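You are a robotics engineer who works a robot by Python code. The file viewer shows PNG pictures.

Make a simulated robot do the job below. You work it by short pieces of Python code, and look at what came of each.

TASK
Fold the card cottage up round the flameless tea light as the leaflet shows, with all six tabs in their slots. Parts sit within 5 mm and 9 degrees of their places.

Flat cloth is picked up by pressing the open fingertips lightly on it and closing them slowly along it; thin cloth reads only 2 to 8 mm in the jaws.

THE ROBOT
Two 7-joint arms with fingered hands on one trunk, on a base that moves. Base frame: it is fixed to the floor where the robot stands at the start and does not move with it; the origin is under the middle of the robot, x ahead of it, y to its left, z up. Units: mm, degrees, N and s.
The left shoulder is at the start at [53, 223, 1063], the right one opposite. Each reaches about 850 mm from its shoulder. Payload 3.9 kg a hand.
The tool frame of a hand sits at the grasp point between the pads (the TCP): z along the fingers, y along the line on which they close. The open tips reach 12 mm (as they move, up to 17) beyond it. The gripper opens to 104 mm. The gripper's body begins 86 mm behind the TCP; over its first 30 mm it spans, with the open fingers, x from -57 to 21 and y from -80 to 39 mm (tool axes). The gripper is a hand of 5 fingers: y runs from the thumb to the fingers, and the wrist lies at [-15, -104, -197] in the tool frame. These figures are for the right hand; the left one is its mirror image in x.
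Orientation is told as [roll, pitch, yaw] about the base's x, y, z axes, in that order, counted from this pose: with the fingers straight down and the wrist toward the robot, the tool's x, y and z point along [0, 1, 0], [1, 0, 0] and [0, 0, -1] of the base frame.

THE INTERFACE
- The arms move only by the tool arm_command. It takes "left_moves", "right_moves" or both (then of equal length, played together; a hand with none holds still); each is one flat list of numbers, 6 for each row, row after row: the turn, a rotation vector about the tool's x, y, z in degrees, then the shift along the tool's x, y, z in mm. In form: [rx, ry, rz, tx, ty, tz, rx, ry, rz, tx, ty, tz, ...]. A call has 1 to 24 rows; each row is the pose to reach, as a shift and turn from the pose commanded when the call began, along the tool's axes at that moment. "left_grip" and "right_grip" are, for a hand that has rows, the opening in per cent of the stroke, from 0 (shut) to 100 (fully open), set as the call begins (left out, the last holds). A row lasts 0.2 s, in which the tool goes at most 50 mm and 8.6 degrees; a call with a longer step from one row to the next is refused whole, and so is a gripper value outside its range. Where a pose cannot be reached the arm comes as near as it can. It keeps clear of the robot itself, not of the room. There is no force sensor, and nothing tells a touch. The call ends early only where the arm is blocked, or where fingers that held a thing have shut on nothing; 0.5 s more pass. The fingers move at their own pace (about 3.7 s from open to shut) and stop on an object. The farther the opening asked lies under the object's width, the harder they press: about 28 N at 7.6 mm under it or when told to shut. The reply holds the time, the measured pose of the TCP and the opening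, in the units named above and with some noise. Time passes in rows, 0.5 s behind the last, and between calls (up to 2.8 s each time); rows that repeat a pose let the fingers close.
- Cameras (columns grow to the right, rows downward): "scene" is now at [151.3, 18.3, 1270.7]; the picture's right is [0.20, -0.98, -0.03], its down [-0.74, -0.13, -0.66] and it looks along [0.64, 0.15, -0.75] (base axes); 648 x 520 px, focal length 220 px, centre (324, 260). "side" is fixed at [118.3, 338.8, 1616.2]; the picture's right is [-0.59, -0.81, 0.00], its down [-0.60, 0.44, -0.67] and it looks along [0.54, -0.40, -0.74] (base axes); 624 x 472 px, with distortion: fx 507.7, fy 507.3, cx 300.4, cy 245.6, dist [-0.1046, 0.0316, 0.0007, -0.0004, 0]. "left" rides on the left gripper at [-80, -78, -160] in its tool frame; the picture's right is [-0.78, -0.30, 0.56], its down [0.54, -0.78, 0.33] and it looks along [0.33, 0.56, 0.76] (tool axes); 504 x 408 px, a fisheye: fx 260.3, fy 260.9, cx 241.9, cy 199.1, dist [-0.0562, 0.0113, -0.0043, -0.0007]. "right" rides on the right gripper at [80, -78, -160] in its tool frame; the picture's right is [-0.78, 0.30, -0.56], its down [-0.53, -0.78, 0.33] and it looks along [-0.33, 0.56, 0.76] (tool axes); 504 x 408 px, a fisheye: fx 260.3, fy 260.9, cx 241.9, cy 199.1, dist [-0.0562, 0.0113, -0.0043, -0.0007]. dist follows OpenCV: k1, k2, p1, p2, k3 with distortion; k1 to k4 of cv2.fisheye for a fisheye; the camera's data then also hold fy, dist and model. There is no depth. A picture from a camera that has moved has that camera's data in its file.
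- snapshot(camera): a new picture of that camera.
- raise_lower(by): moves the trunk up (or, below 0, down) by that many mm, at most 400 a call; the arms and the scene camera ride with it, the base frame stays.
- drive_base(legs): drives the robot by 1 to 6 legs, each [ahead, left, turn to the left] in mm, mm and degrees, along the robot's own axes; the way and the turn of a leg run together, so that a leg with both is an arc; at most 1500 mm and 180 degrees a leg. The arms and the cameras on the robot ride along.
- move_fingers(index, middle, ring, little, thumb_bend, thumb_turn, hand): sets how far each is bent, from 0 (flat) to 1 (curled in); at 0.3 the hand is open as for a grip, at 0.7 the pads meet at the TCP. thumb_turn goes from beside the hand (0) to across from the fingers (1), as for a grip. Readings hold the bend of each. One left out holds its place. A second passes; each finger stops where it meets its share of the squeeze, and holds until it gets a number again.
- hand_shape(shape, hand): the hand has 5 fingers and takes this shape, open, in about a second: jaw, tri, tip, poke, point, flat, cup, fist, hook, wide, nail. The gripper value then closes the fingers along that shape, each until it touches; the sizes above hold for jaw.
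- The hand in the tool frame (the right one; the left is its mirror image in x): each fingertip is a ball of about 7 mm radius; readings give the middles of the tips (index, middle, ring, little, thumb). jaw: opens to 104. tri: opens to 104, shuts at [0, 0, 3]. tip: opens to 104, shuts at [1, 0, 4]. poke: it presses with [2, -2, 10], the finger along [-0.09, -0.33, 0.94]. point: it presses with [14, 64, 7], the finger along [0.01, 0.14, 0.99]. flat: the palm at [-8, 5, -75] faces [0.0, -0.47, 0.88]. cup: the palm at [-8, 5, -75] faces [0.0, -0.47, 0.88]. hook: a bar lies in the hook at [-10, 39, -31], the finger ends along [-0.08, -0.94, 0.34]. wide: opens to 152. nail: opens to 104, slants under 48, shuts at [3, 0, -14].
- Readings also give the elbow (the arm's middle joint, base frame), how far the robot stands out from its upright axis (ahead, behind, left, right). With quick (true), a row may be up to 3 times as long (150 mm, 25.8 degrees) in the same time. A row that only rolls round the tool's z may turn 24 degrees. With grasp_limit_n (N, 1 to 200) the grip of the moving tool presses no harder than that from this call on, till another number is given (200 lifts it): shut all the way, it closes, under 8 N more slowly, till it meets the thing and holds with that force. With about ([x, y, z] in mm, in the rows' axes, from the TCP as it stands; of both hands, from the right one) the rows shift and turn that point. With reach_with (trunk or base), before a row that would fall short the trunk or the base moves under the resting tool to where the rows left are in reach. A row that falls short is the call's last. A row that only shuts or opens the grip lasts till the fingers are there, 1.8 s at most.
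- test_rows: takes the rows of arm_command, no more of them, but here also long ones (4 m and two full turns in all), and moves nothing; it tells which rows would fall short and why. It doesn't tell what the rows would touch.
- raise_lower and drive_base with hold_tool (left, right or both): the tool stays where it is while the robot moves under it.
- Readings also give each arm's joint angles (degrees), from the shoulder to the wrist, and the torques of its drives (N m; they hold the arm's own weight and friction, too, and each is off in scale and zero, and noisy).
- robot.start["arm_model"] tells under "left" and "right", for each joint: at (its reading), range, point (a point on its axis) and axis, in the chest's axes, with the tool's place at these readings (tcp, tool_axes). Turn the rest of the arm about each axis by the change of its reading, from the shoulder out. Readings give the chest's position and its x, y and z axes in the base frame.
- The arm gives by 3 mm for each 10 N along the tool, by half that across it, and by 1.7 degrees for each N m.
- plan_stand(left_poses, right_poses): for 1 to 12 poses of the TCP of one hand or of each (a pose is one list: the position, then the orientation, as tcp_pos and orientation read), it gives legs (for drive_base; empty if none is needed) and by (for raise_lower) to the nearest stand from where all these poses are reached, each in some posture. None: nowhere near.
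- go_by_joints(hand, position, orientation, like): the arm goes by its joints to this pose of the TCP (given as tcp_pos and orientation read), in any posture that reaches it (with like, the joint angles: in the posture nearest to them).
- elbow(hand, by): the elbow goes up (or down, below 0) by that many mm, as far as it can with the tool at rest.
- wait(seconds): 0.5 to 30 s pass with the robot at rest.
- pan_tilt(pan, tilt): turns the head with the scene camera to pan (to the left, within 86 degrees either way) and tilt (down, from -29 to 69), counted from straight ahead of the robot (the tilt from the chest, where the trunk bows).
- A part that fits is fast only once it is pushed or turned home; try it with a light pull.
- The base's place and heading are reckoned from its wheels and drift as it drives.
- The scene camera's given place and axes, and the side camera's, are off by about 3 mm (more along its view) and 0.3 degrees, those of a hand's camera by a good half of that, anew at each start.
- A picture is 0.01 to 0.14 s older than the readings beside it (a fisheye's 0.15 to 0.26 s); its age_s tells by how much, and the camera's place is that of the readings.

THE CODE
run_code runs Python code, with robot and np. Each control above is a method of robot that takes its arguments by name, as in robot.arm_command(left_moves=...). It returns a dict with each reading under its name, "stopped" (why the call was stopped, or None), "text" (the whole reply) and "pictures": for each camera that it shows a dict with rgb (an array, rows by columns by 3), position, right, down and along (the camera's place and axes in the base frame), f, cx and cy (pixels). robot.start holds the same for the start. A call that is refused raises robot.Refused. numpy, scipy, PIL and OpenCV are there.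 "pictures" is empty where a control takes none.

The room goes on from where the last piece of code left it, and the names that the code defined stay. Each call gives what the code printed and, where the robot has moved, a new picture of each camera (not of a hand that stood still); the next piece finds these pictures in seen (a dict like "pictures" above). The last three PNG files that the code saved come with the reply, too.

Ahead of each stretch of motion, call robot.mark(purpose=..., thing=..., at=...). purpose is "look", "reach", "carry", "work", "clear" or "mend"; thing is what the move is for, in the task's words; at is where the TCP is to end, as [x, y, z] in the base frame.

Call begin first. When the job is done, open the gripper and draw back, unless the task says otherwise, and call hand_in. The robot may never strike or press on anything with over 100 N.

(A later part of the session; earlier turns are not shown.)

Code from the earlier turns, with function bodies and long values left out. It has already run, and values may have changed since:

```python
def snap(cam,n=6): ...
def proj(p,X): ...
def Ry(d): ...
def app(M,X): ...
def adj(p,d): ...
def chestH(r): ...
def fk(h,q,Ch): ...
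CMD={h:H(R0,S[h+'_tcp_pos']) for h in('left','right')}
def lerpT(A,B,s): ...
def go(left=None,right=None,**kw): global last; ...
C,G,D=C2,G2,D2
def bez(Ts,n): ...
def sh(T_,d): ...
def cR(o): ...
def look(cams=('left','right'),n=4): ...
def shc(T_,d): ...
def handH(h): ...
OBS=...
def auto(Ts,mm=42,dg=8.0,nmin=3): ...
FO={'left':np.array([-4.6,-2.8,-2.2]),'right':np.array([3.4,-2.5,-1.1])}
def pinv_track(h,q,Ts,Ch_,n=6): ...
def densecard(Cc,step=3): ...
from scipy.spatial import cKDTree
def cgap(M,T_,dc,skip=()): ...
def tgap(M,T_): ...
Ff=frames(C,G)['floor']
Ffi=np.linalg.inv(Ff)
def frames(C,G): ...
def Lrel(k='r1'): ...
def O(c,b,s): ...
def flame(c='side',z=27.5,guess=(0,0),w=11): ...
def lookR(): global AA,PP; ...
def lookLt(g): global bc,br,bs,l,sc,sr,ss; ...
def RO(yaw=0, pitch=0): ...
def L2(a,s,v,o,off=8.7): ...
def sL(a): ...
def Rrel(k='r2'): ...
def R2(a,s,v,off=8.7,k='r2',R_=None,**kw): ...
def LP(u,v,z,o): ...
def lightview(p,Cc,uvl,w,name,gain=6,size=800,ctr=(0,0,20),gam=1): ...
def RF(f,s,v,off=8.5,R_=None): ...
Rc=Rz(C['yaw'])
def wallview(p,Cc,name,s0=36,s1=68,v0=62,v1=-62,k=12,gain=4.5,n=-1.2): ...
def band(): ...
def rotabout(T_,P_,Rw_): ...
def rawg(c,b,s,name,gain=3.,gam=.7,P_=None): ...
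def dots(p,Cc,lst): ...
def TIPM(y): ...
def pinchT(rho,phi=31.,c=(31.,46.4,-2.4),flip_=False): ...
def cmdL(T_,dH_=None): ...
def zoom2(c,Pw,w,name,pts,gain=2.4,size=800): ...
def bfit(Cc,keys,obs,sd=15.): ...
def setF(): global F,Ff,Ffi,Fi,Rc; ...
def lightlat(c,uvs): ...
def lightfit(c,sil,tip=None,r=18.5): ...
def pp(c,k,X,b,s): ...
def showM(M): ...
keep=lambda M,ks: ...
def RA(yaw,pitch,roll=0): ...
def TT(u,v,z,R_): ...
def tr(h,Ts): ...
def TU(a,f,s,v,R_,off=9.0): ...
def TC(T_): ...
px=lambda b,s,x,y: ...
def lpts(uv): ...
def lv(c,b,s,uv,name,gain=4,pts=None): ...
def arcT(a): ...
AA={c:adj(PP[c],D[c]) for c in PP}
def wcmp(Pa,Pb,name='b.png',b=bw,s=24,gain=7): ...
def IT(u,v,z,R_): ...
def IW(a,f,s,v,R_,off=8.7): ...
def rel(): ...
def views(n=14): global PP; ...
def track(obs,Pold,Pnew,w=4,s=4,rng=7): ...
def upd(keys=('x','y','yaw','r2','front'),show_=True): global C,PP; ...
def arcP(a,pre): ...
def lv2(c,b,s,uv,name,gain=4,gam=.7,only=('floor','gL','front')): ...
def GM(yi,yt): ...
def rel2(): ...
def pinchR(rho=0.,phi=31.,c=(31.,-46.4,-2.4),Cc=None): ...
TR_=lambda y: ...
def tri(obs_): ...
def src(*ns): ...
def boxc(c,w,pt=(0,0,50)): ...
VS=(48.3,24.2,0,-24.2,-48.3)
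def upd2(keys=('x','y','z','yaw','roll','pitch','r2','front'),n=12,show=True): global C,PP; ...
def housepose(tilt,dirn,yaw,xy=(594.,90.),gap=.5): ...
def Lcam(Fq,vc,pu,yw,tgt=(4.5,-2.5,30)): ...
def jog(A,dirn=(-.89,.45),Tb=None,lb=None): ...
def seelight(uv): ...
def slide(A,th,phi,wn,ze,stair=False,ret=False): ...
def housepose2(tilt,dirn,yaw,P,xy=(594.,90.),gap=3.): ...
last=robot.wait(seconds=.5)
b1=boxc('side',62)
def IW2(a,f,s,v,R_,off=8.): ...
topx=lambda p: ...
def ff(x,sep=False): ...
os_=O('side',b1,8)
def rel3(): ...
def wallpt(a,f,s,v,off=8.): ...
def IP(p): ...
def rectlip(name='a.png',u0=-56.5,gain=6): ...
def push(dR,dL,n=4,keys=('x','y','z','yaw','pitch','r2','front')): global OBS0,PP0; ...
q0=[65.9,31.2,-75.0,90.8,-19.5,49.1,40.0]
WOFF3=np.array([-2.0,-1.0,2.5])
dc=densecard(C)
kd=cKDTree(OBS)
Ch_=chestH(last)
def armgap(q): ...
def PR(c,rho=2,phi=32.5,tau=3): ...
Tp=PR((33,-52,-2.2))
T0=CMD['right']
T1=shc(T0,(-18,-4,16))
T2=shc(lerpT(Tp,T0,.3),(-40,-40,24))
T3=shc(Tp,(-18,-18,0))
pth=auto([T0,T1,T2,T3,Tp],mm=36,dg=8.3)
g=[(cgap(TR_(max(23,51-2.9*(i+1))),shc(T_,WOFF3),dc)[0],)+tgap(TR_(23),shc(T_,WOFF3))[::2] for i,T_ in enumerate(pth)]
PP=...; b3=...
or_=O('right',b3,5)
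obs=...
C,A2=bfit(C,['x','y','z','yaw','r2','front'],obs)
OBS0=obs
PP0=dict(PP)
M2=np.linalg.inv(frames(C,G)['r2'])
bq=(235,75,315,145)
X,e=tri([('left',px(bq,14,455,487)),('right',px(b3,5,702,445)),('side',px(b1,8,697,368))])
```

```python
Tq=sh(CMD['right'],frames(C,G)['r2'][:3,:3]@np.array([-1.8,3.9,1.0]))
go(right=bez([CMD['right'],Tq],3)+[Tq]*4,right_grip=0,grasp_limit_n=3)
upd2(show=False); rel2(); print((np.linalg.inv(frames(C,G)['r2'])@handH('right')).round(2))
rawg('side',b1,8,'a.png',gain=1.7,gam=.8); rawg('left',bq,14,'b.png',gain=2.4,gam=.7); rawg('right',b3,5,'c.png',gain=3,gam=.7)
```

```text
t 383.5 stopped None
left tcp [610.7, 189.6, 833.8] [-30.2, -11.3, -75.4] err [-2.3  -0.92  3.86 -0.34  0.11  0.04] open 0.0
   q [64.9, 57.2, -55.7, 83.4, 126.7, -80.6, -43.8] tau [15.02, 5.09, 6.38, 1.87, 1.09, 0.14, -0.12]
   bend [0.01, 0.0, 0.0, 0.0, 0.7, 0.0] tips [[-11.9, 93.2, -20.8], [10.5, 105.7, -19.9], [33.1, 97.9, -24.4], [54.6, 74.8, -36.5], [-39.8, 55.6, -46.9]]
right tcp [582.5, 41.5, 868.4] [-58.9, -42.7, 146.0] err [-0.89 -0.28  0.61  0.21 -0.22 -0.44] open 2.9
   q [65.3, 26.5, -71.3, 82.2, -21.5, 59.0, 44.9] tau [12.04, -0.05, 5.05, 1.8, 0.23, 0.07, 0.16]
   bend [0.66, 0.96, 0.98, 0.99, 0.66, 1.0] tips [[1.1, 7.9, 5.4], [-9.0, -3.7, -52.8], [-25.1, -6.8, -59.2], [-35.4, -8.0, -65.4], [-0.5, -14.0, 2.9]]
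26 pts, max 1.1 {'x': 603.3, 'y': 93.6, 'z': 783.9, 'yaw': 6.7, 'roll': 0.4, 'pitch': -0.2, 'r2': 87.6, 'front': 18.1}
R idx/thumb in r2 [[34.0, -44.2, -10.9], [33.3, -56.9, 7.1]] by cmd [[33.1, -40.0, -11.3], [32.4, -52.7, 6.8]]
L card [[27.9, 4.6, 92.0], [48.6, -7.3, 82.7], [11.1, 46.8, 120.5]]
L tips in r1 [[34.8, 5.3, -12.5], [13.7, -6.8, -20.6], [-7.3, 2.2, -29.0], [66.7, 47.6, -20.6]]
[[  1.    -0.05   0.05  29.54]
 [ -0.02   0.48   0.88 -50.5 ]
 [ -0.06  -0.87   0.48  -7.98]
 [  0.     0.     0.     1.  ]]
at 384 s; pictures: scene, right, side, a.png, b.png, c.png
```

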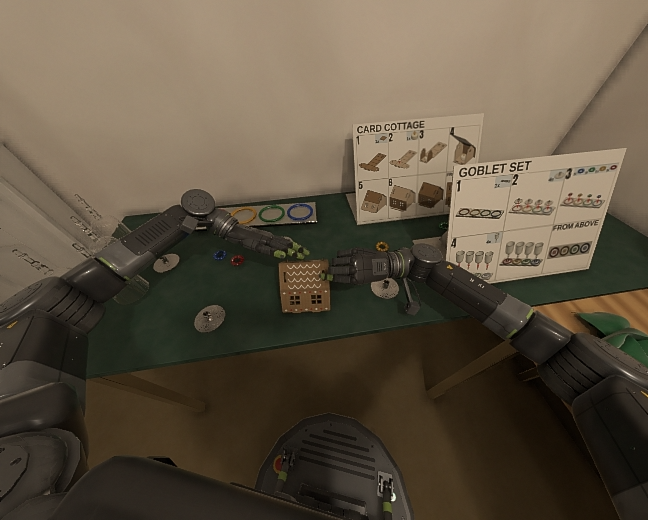

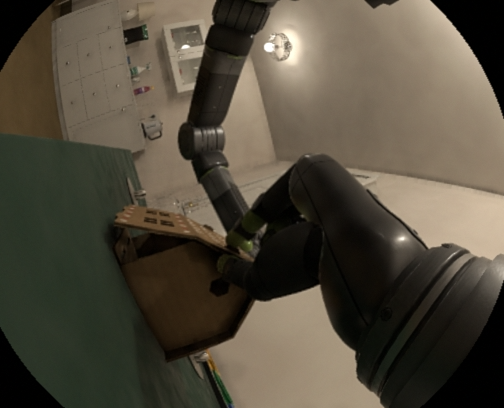

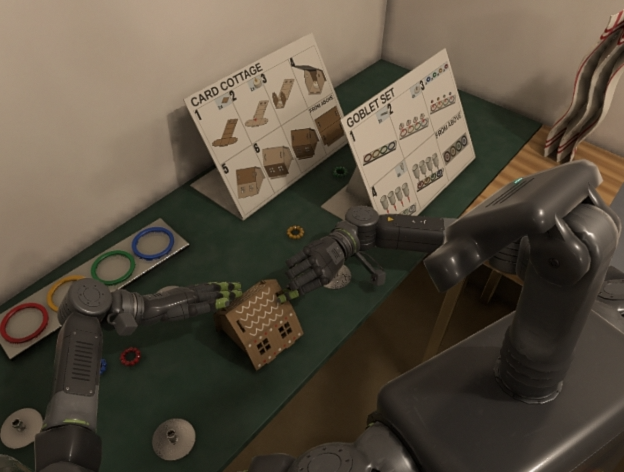

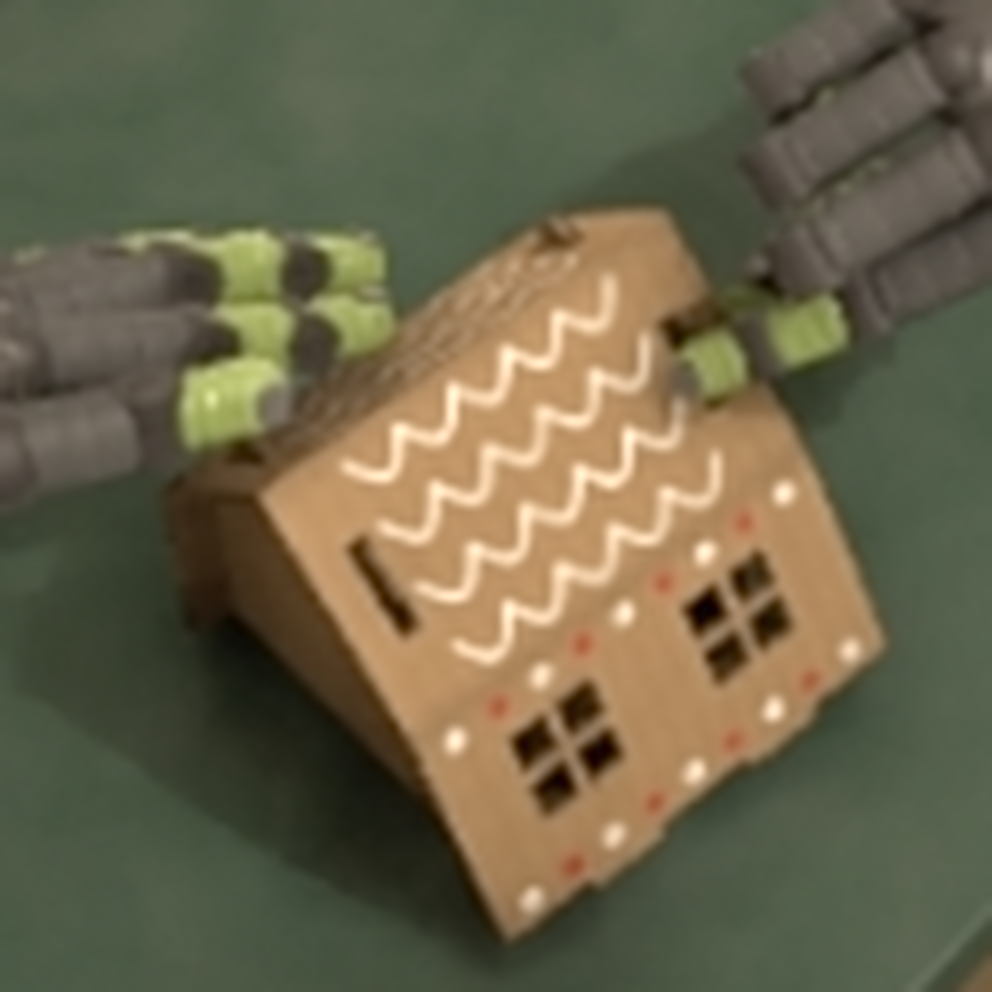

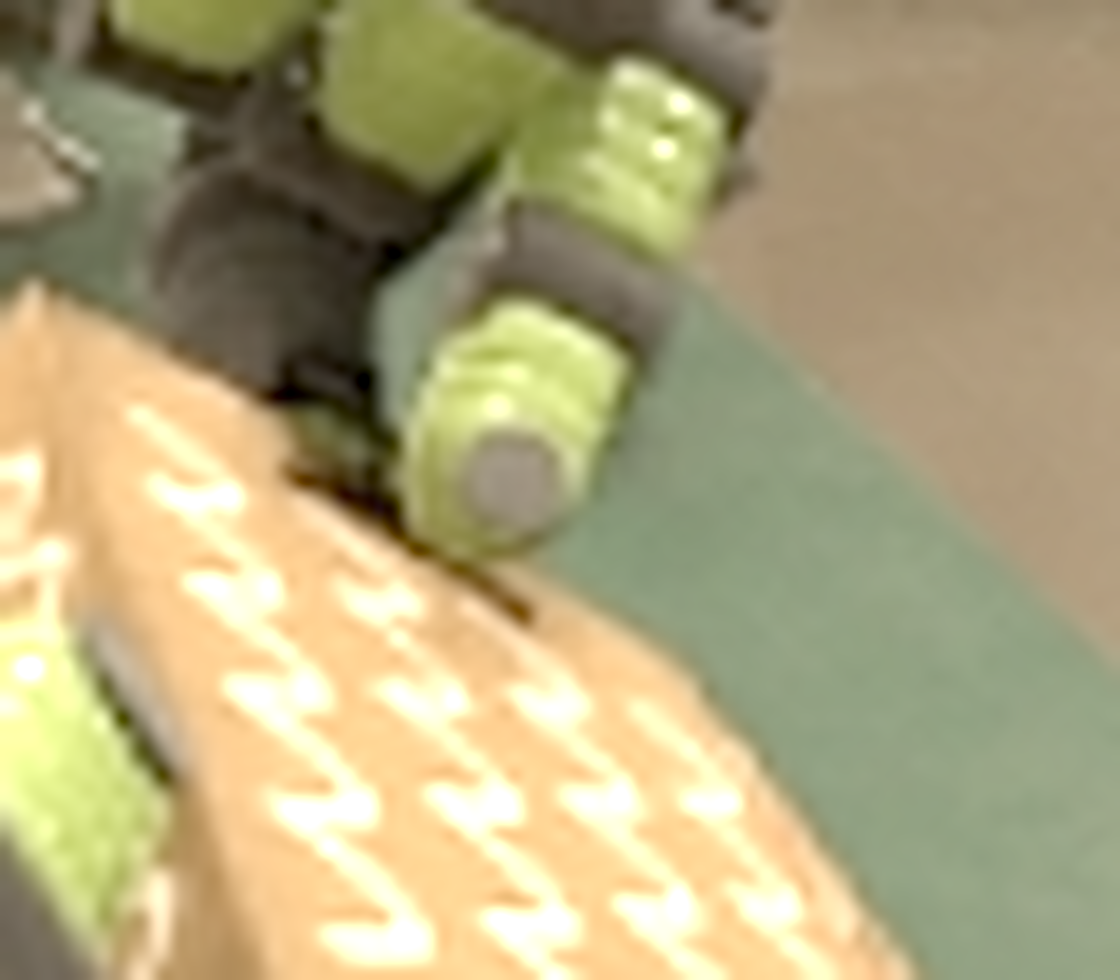

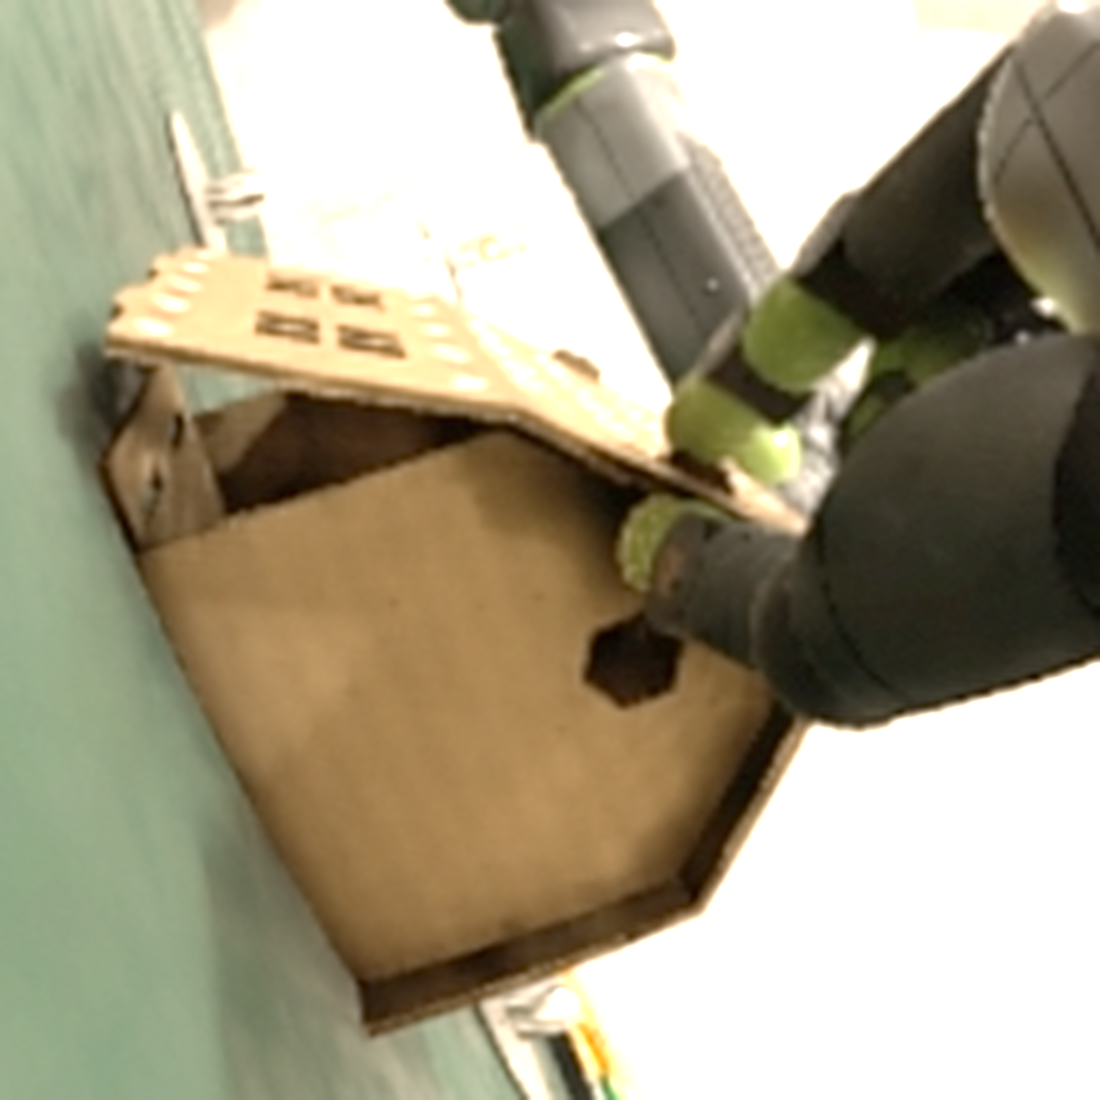

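```python
OBS0=track(OBS0,PP0,PP); PP0=dict(PP)
go(right=[CMD['right']]*5,right_grip=0,grasp_limit_n=15)
upd2(show=False); rel2(); print((np.linalg.inv(frames(C,G)['r2'])@handH('right')).round(2))
rawg('side',b1,8,'a.png',gain=1.7,gam=.8); rawg('left',(181,80,371,270),6,'b.png',gain=2.6,gam=.7); rawg('right',b3,5,'c.png',gain=3,gam=.7)
```

```text
t 384.6 stopped None
left tcp [610.6, 189.6, 833.8] [-30.2, -11.3, -75.4] err [-2.4  -0.92  3.86 -0.34  0.11  0.04] open 0.0
   q [64.9, 57.2, -55.7, 83.4, 126.7, -80.6, -43.8] tau [15.05, 5.15, 6.53, 2.05, 1.08, 0.17, -0.13]
   bend [0.03, 0.0, 0.0, 0.0, 0.7, 0.0] tips [[-11.2, 92.1, -19.3], [10.5, 105.7, -19.9], [33.1, 97.9, -24.4], [54.6, 74.8, -36.5], [-39.8, 55.6, -46.9]]
right tcp [583.6, 41.0, 870.0] [-58.9, -42.7, 146.2] err [ 0.21 -0.78  2.21  0.21 -0.22 -0.24] open 0.5
   q [65.3, 26.4, -71.2, 82.2, -21.4, 59.1, 44.9] tau [11.01, 0.51, 4.46, 1.14, -0.09, -0.02, 0.11]
   bend [0.69, 1.0, 1.0, 1.0, 0.67, 1.0] tips [[0.8, 4.6, 3.7], [-8.0, -2.8, -58.2], [-25.8, -4.0, -65.2], [-36.9, -5.8, -69.6], [-0.1, -9.1, 1.7]]
21 pts, max 1.8 {'x': 605.5, 'y': 93.8, 'z': 784.6, 'yaw': 5.3, 'roll': -0.0, 'pitch': -0.1, 'r2': 79.4, 'front': 17.2}
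R idx/thumb in r2 [[36.4, -48.5, -6.0], [34.3, -56.6, 5.1]] by cmd [[35.6, -44.4, -4.2], [33.5, -52.5, 6.9]]
L card [[25.0, 5.5, 90.1], [46.2, -6.6, 82.6], [7.4, 46.5, 120.5]]
L tips in r1 [[35.3, 5.5, -8.5], [14.9, -6.6, -18.2], [-5.8, 2.9, -26.5], [69.2, 46.5, -17.5]]
[[  1.     0.09  -0.01  32.05]
 [ -0.03   0.46   0.89 -51.63]
 [  0.08  -0.88   0.46  -5.74]
 [  0.     0.     0.     1.  ]]
at 385 s; pictures: scene, side, a.png, b.png, c.png
```

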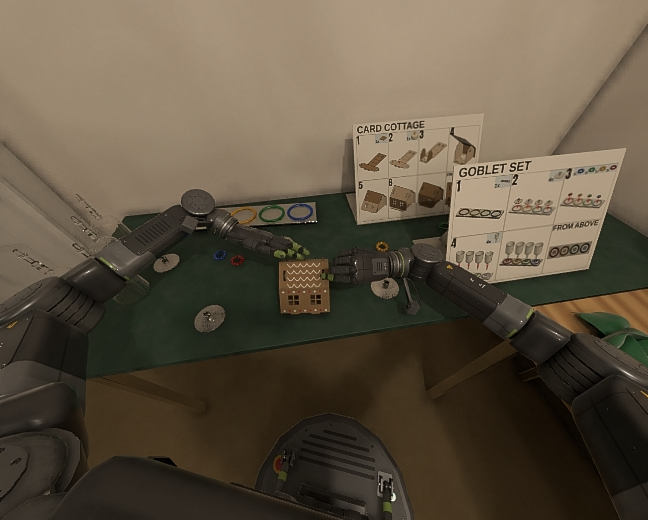

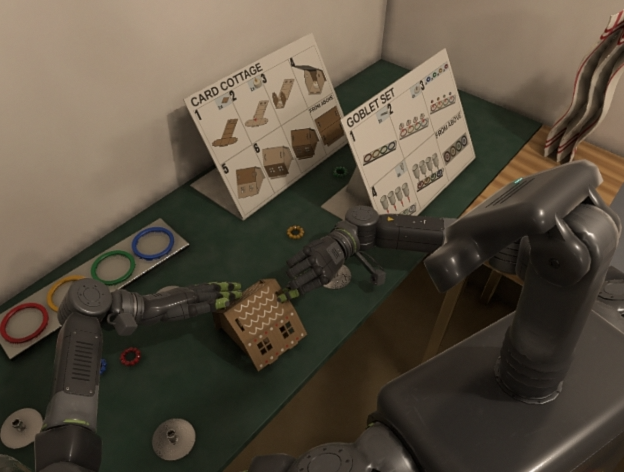

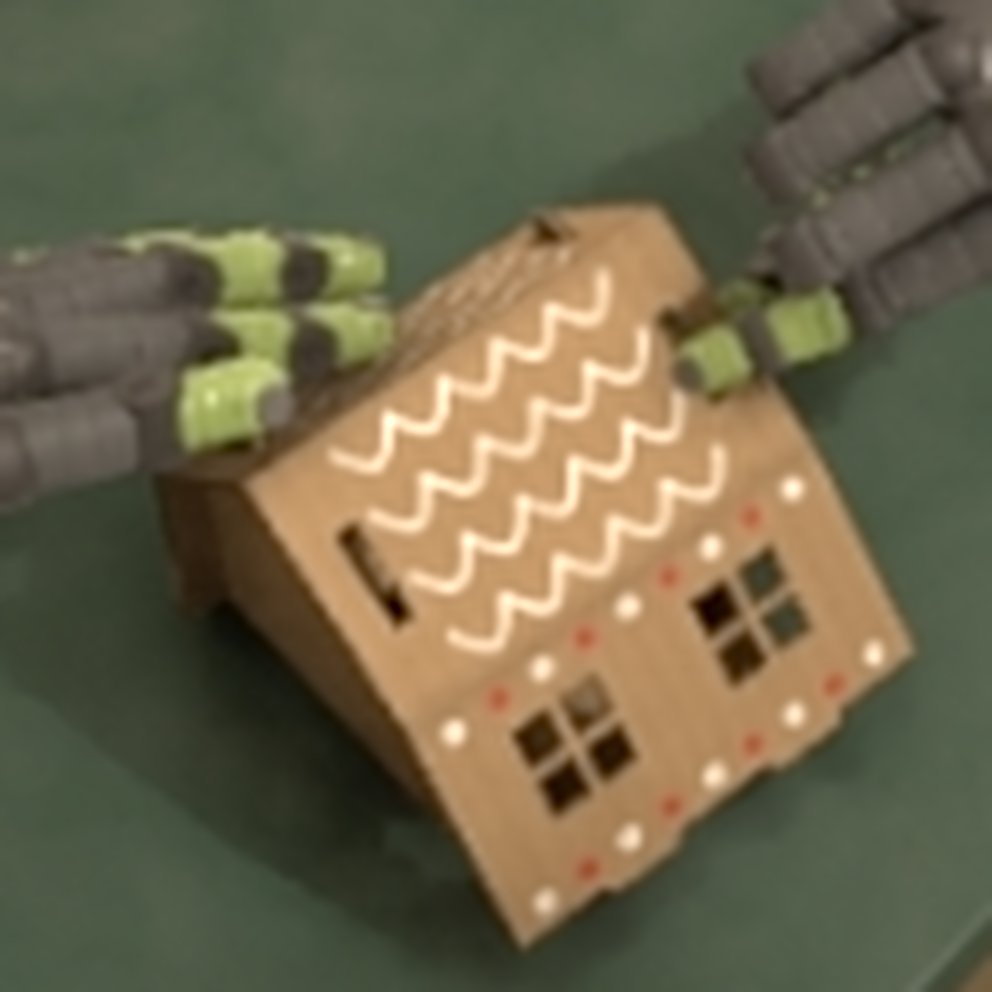

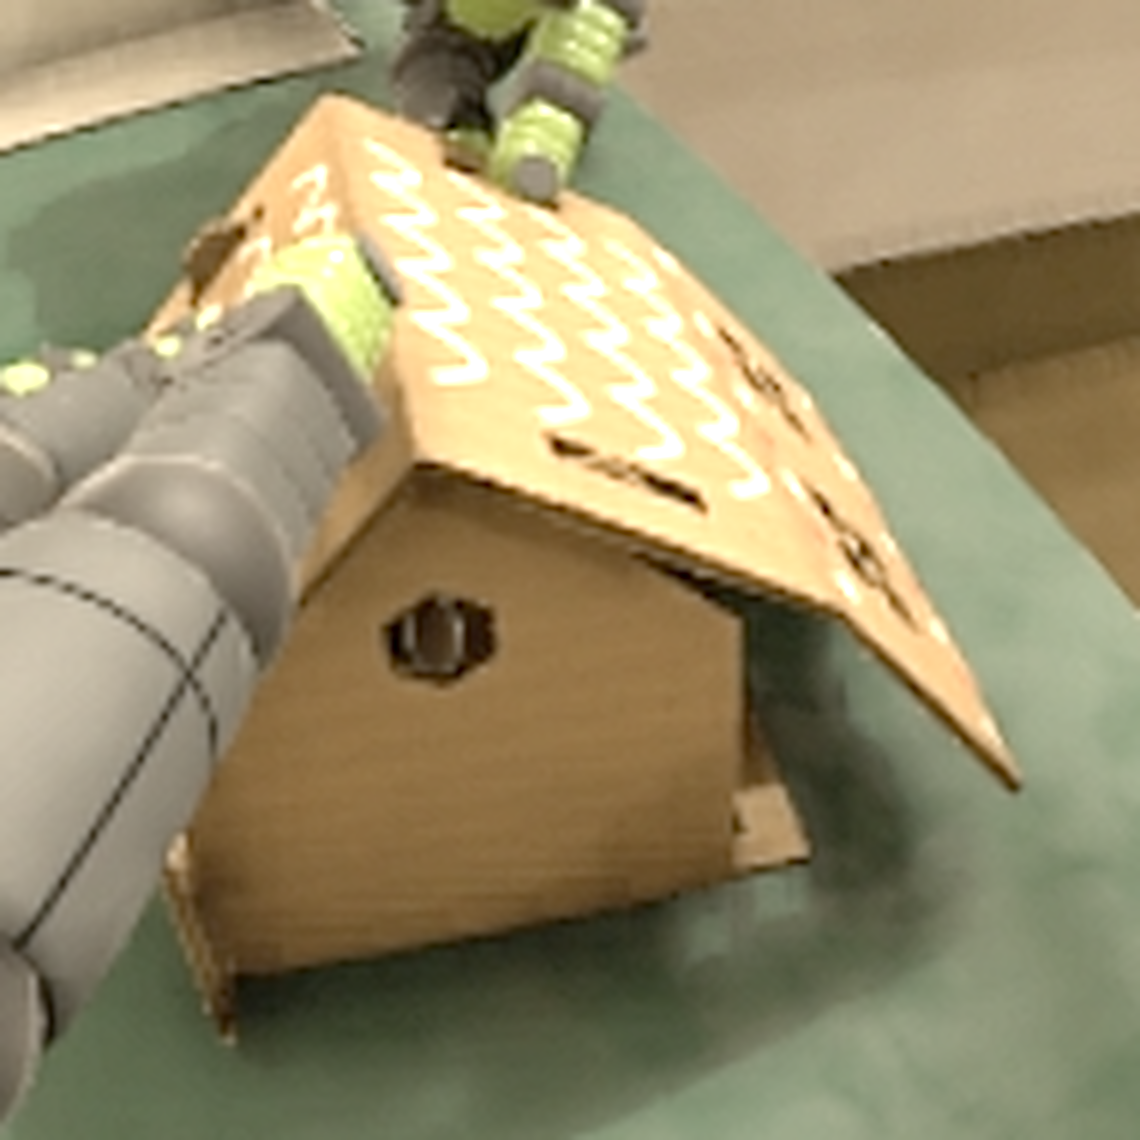

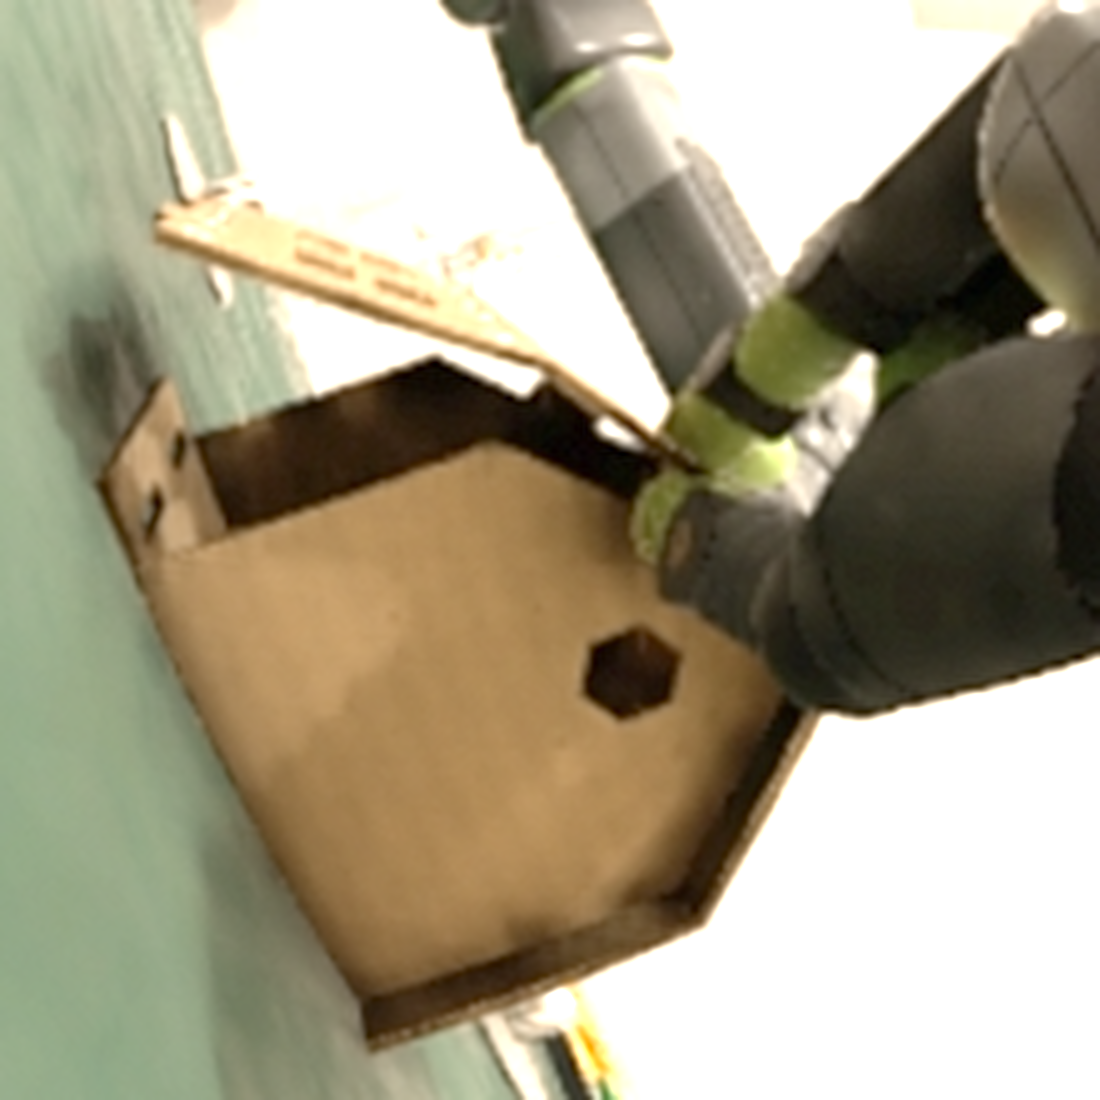

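```python
PP['left']=snap('left',50); b2=(181,80,371,270); ol=O('left',b2,6)
obs=[os_('front',[6.7,v,-1.2],*p) for v,p in zip(VS,[(454,732),(541,668),(627,606),(711,546),(792,488)])]
obs+=[os_('front',[52.8,v,-1.2],*p) for v,p in zip(VS,[(545,902),(630,838),(713,775),(794,715),(874,654)])]
obs+=[os_('r2',[0,57.5,-1.2],244,484),os_('r2',[0,-57.5,-1.2],660,208),os_('back',[0,57.5,0],185,620)]
obs+=[ol('gL',[66.3,0,-1.2],440,638),ol('front',[58.6,57.5,0],1019,788),ol('floor',[-56.5,44.2,1.2],810,854),ol('back',[0,57.5,0],228,1044),ol('r2',[62.3,57.5,0],840,614),ol('gL',[0,42.6,-1.2],729,878),ol('r1',[62.3,57.5,0],417,466),ol('r2',[0,-57.5,-1.2],332,92)]
obs+=[or_('gR',[66,0,-1.2],633,673),or_('front',[58.6,-57.5,0],155,235),or_('floor',[-56.5,-44.2,0],99,486),or_('back',[0,-57.5,0],368,1046),or_('back',[60.5,-57.5,-1.2],708,924),or_('floor',[-56.5,44.2,0],163,378)]
C,A2=bfit(C,['x','y','z','yaw','roll','pitch','r2','front'],obs); setF(); AA.update(A2); OBS0=obs; PP0=dict(PP); Lrel()
u=proj(AA['left'],app(frames(C,G)['gL'],[65.3,0,0])); bw=(int(u[0])-14,int(u[1])-14,int(u[0])+14,int(u[1])+14)
lv2('left',bw,27,(-2,0),'a.png',gain=7,gam=.65,only=('gL','floor')); print(app(Ffi,np.array(AA['left']['position'])))
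```

```text
{'x': 606.3, 'y': 93.9, 'z': 783.8, 'yaw': 5.4, 'roll': 0.1, 'pitch': -0.2, 'r2': 78.9, 'front': 18.5} [-0.  -0.2 -0.  -0.  -0.1  0.  -0.2 -0.  -0.1 -0.1 -0.  -0.2 -0.1 -0.1 -0.  -0.1 -0.  -0.2 -0.1 -0.1  0.3  0.3 -0.3  0.2  0.1  0.1  0.4  0.5  0.3  0.4 -0.4
  0.4  0.4 -1.  -0.8 -0.6  0.4  0.7  0.5 -0.4 -0.8  0.2 -0.4 -0.3  0.1 -0.1 -0.  -0.5  0.6 -0.3 -0.1  0.7 -0.3  0.5]
L tips in r1 [[35.8, 6.7, -8.9], [15.4, -5.4, -18.6], [-5.3, 4.1, -26.9], [69.7, 47.7, -17.8]]
[  8.21 201.61 208.13]
at 385 s; pictures: a.png
```

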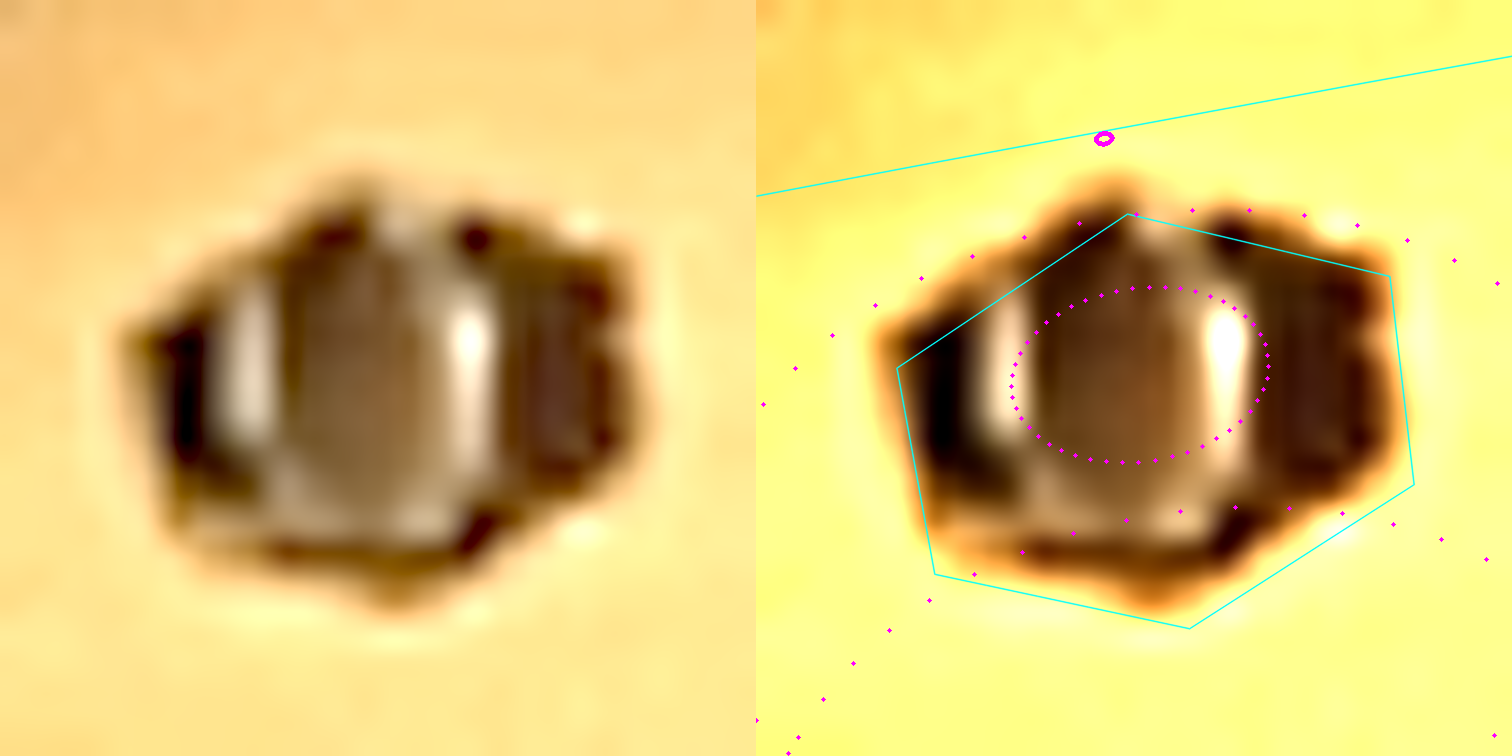

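```python
C.update(roll=0.,pitch=0.); setF(); Ff0=Ff.copy(); Rw=RA(9,22,0); ti=np.array([-.4,51.4,4.6])+FO['right']
Th=IP(wallpt(76,18.5,48,6,20)); T0=CMD['right']
T1=shc(T0,(-14,-24,7)); T2=shc(lerpT(T0,Th,.3),(-46,-42,24)); T3=shc(Th,(-16,-5,14))
pth=auto([T0,T1,T2,T3,Th],mm=32,dg=7.5)
dcs=[densecard(dict(C,r2=a)) for a in (72,79)]
g=[tuple(cgap(TR_(min(51,19+2.5*i)),shc(T_,WOFF3),d_)[0] for d_ in dcs)+tgap(TR_(23),shc(T_,WOFF3))[::2] for i,T_ in enumerate(pth)]; print(g, tr('right',pth)[:24])
if min(min(x[:2]) for x in g[2:])>3 and min(x[3] for x in g)>15 and len(pth)<=20:
    robot.mark(purpose='reach',thing='front wall of the card cottage',at=Th[:3,3].round().tolist())
    go(right=[T0]*4+pth,right_grip=85,grasp_limit_n=200)
    r_0=dict(last); l_0=dict(last)
    PP=look(('left','right','side'),14); b3=(142,142,342,342)
    rawg('side',b1,8,'a.png',gain=1.7,gam=.8); rawg('left',b2,6,'b.png',gain=2.8,gam=.7); rawg('right',b3,6,'c.png',gain=3,gam=.7)
```

```text
[(5.2, 5.1, 14, 24), (9.8, 6.4, 16, 24), (12.3, 9.0, 19, 26), (15.5, 13.0, 22, 34), (19.5, 17.8, 27, 48), (23.8, 22.8, 62, 69), (27.7, 27.4, 67, 96), (30.8, 31.6, 66, 124), (33.1, 34.9, 64, 130), (34.4, 37.2, 61, 136), (31.1, 38.2, 57, 142), (25.7, 37.8, 54, 148), (19.9, 32.6, 50, 151), (14.5, 27.5, 46, 154), (10.0, 23.1, 44, 154), (6.7, 19.9, 41, 154), (4.8, 18.1, 40, 154), (4.2, 17.4, 40, 154)] every row is in reach
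ri
t 390.9 stopped None
left tcp [610.7, 189.6, 833.9] [-30.2, -11.3, -75.4] err [-2.3  -0.92  3.96 -0.34  0.11  0.04] open 0.0
   q [65.0, 57.2, -55.7, 83.5, 126.7, -80.6, -43.7] tau [14.6, 5.59, 6.43, 1.94, 1.09, 0.14, -0.15]
   bend [0.02, 0.0, 0.0, 0.0, 0.7, 0.0] tips [[-11.1, 93.5, -19.9], [10.5, 105.7, -19.9], [33.1, 97.9, -24.4], [54.6, 74.8, -36.5], [-39.8, 55.6, -46.9]]
right tcp [515.0, 41.6, 831.3] [-68.2, -0.2, 104.2] err [-0.6  -0.15  0.15  0.24 -0.14 -0.2 ] open 87.1
   q [103.1, 19.2, -129.3, 134.5, -24.0, -56.1, 37.7] tau [9.63, -0.35, 4.67, 1.32, -0.87, -0.2, 0.2]
   bend [0.36, 0.93, 0.95, 0.96, 0.35, 0.98] tips [[0.4, 51.1, 3.6], [-9.2, -5.1, -46.8], [-24.8, -7.0, -55.7], [-36.3, -8.0, -62.5], [0.2, -51.9, 3.1]]
at 391 s; pictures: scene, right, side, a.png, b.png, c.png
```

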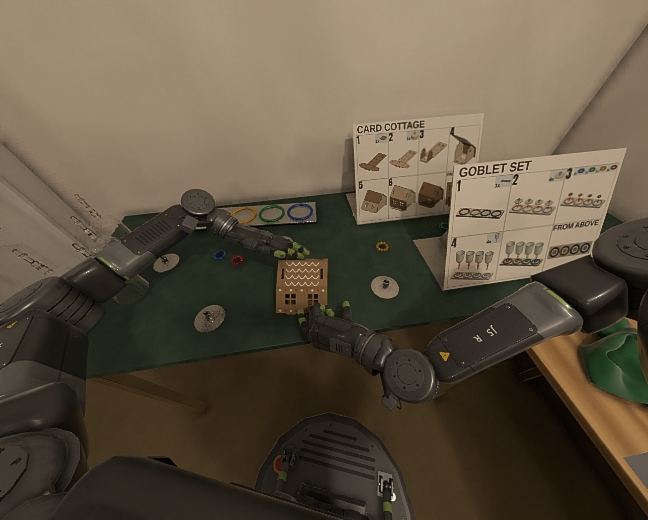

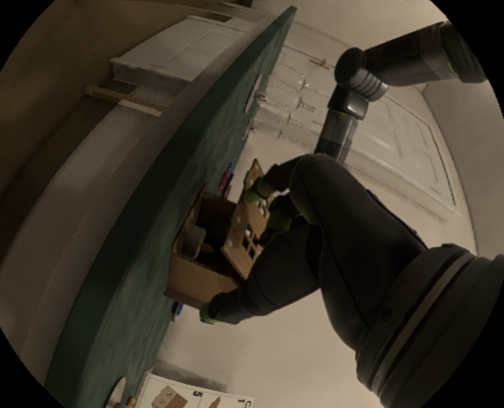

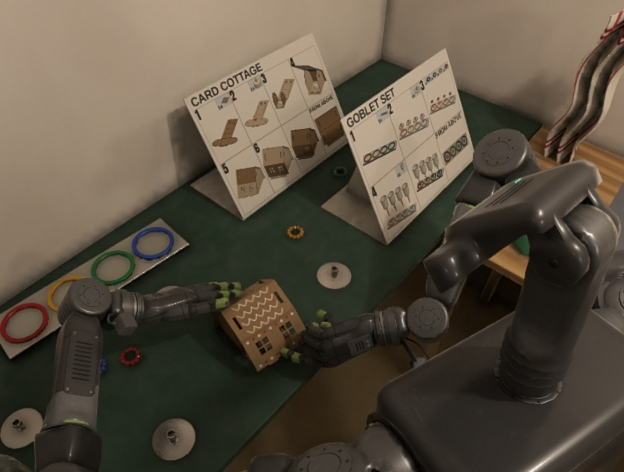

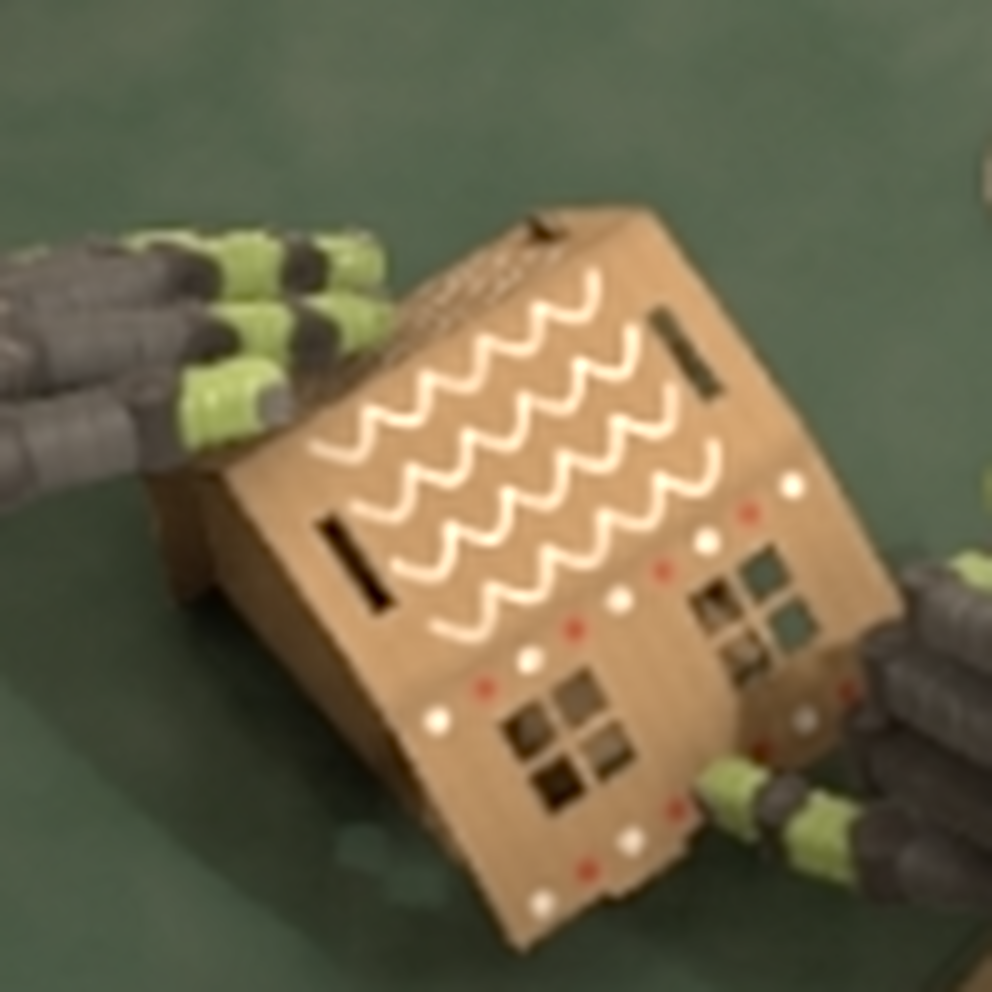

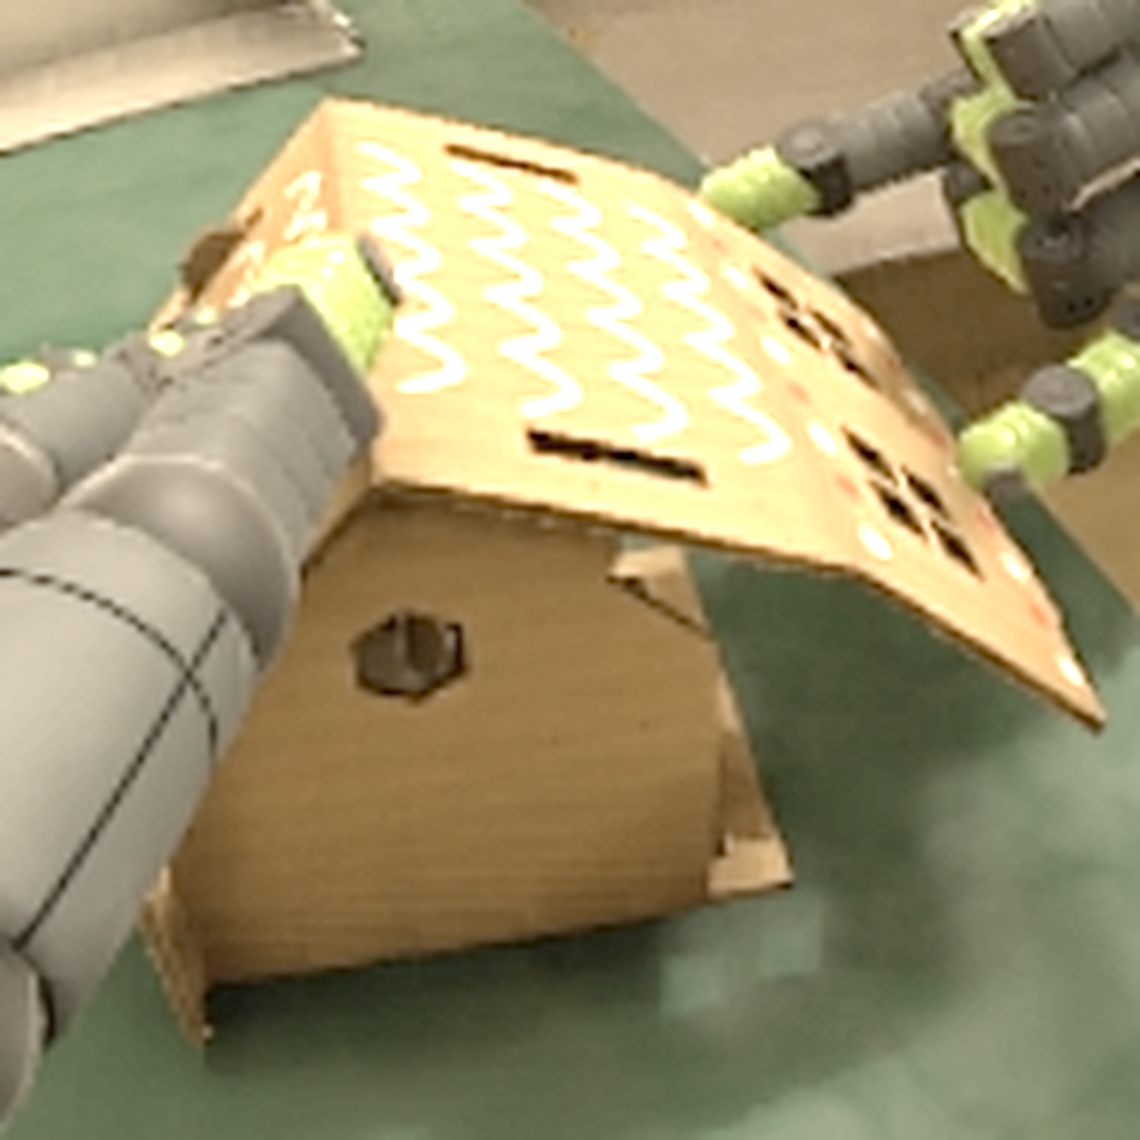

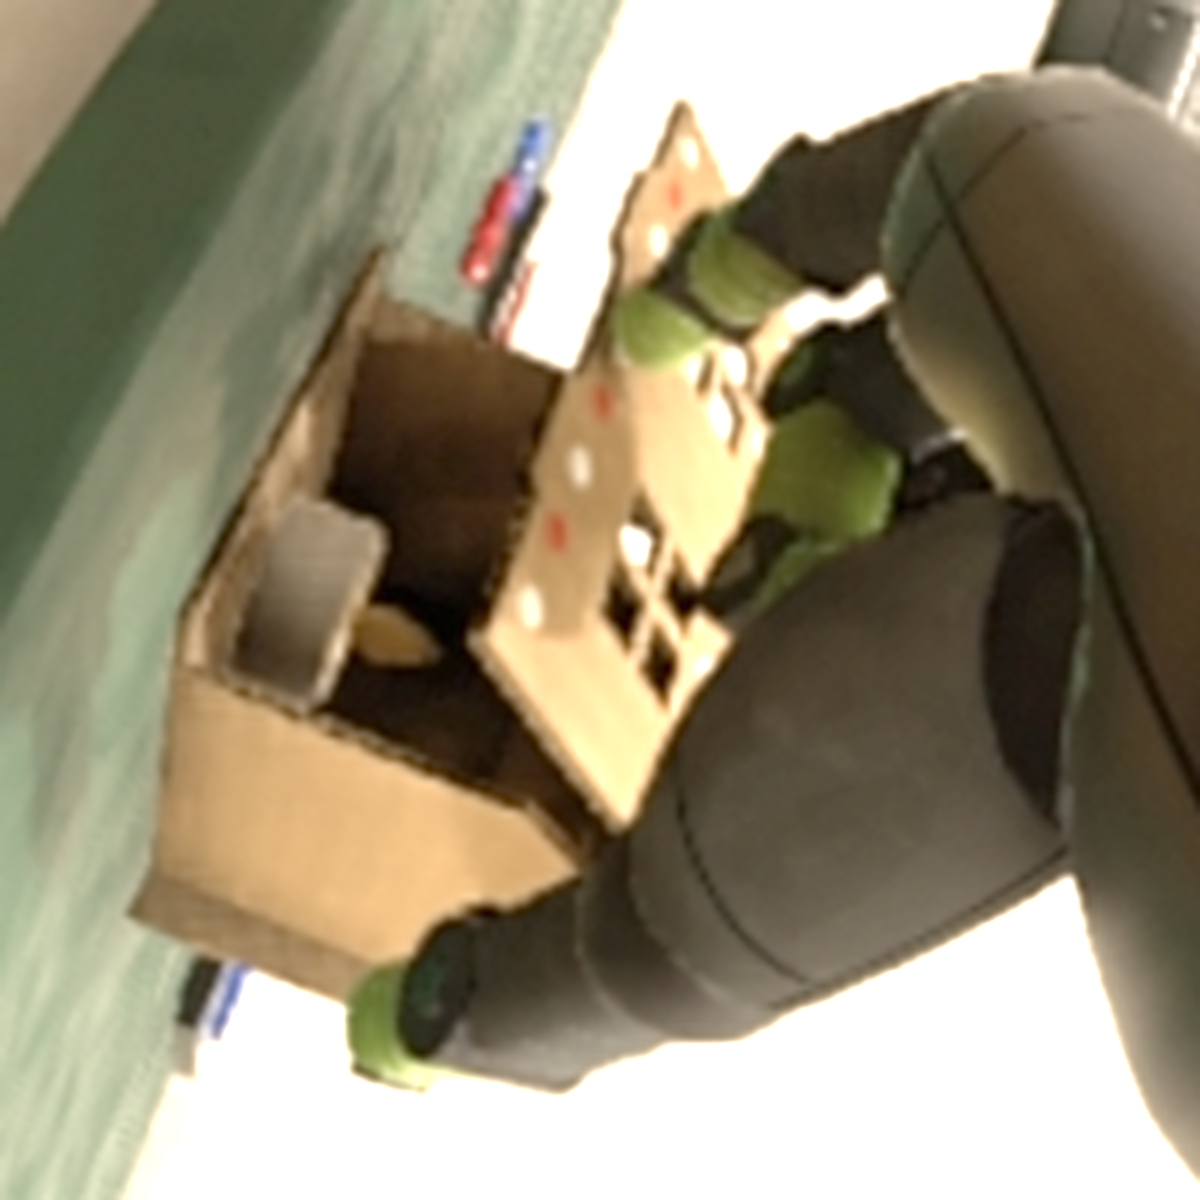

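```python
PP['left']=snap('left',50); PP['right']=snap('right',50); or_=O('right',b3,6)
obs=[os_('front',[6.7,v,-1.2],*p) for v,p in zip(VS,[(437,720),(530,659),(619,600),(706,542),(792,486)])]
obs+=[os_('front',[52.8,v,-1.2],*p) for v,p in zip((48.3,24.2,-24.2),[(541,903),(631,841),(805,720)])]
obs+=[os_('r2',[0,57.5,-1.2],222,474),os_('r2',[0,-57.5,-1.2],650,208),os_('back',[0,57.5,0],173,606)]
obs+=[ol('gL',[66.3,0,-1.2],410,656),ol('front',[58.6,57.5,0],1103,728),ol('floor',[-56.5,44.2,1.2],793,880),ol('back',[0,57.5,0],200,1048),ol('r2',[62.3,57.5,0],857,571),ol('gL',[0,42.6,-1.2],707,902),ol('r1',[62.3,57.5,0],376,486),ol('r2',[0,-57.5,-1.2],326,97)]
obs+=[or_('front',[52.8,v,-1.2],*p) for v,p in zip((48.3,24.2,-24.2,-48.3),[(689,149),(658,238),(580,466),(529,607)])]
obs+=[or_('floor',[-56.5,-44.2,0],184,614),or_('back',[0,-57.5,0],129,913),or_('floor',[-56.5,44.2,0],383,248),or_('r2',[62.3,-57.5,0],617,833)]
C,A2=bfit(dict(C,r2=66.),['x','y','z','yaw','r2','front'],obs); setF(); AA.update(A2); OBS0=obs; PP0=dict(PP); rel3()
u=proj(AA['left'],app(frames(C,G)['gL'],[65.3,0,0])); bw=(int(u[0])-14,int(u[1])-14,int(u[0])+14,int(u[1])+14)
lv2('left',bw,27,(-3,0),'a.png',gain=7,gam=.65,only=('gL','floor')); print(app(Ffi,np.array(AA['left']['position'])))
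lv2('right',(168,212,222,270),14,(-3,0),'b.png',gain=5,gam=.65,only=('gL','floor','gR'))
lightfit('right',[(px(b3,6,345,507),1)],px(b3,6,442,660))
```

```text
{'x': 609.0, 'y': 96.1, 'z': 784.0, 'yaw': 3.1, 'r2': 70.3, 'front': 12.0} [-0.3 -0.  -0.5  0.  -0.5 -0.  -0.4 -0.1 -0.5 -0.2  0.4 -0.1  0.4 -0.1  0.4 -0.2  0.1  0.1 -0.3  0.4  0.1  0.1  0.2  0.1  1.7 -1.3 -0.6 -0.1  0.2 -0.8 -1.9
  2.1  0.7  0.3  0.4 -0.8 -0.3  0.2 -0.9  1.1 -0.8  0.8 -0.7 -0.8 -0.1 -1.9 -0.1 -1.7  0.8 -1.8 -1.1 -1.   3.   5.4]
R idx on wall [ 60.5  -3.5 -10.5] floor [-110.9   -3.5   49.6] cmd [-103.7   -0.9   43. ] | L [[38.0, 4.6, -7.8], [17.3, -5.5, -16.9], [73.0, 46.1, -14.6]]
tab tip [-104.6    0.    39.7] F R [0. 0. 0.] L [0. 0. 0.]
[ -2.43 199.85 208.24]
  n [-0.59  0.81] offset 2.2
  n [-0.53  0.85] offset -0.29
at 391 s; pictures: a.png, b.png
```

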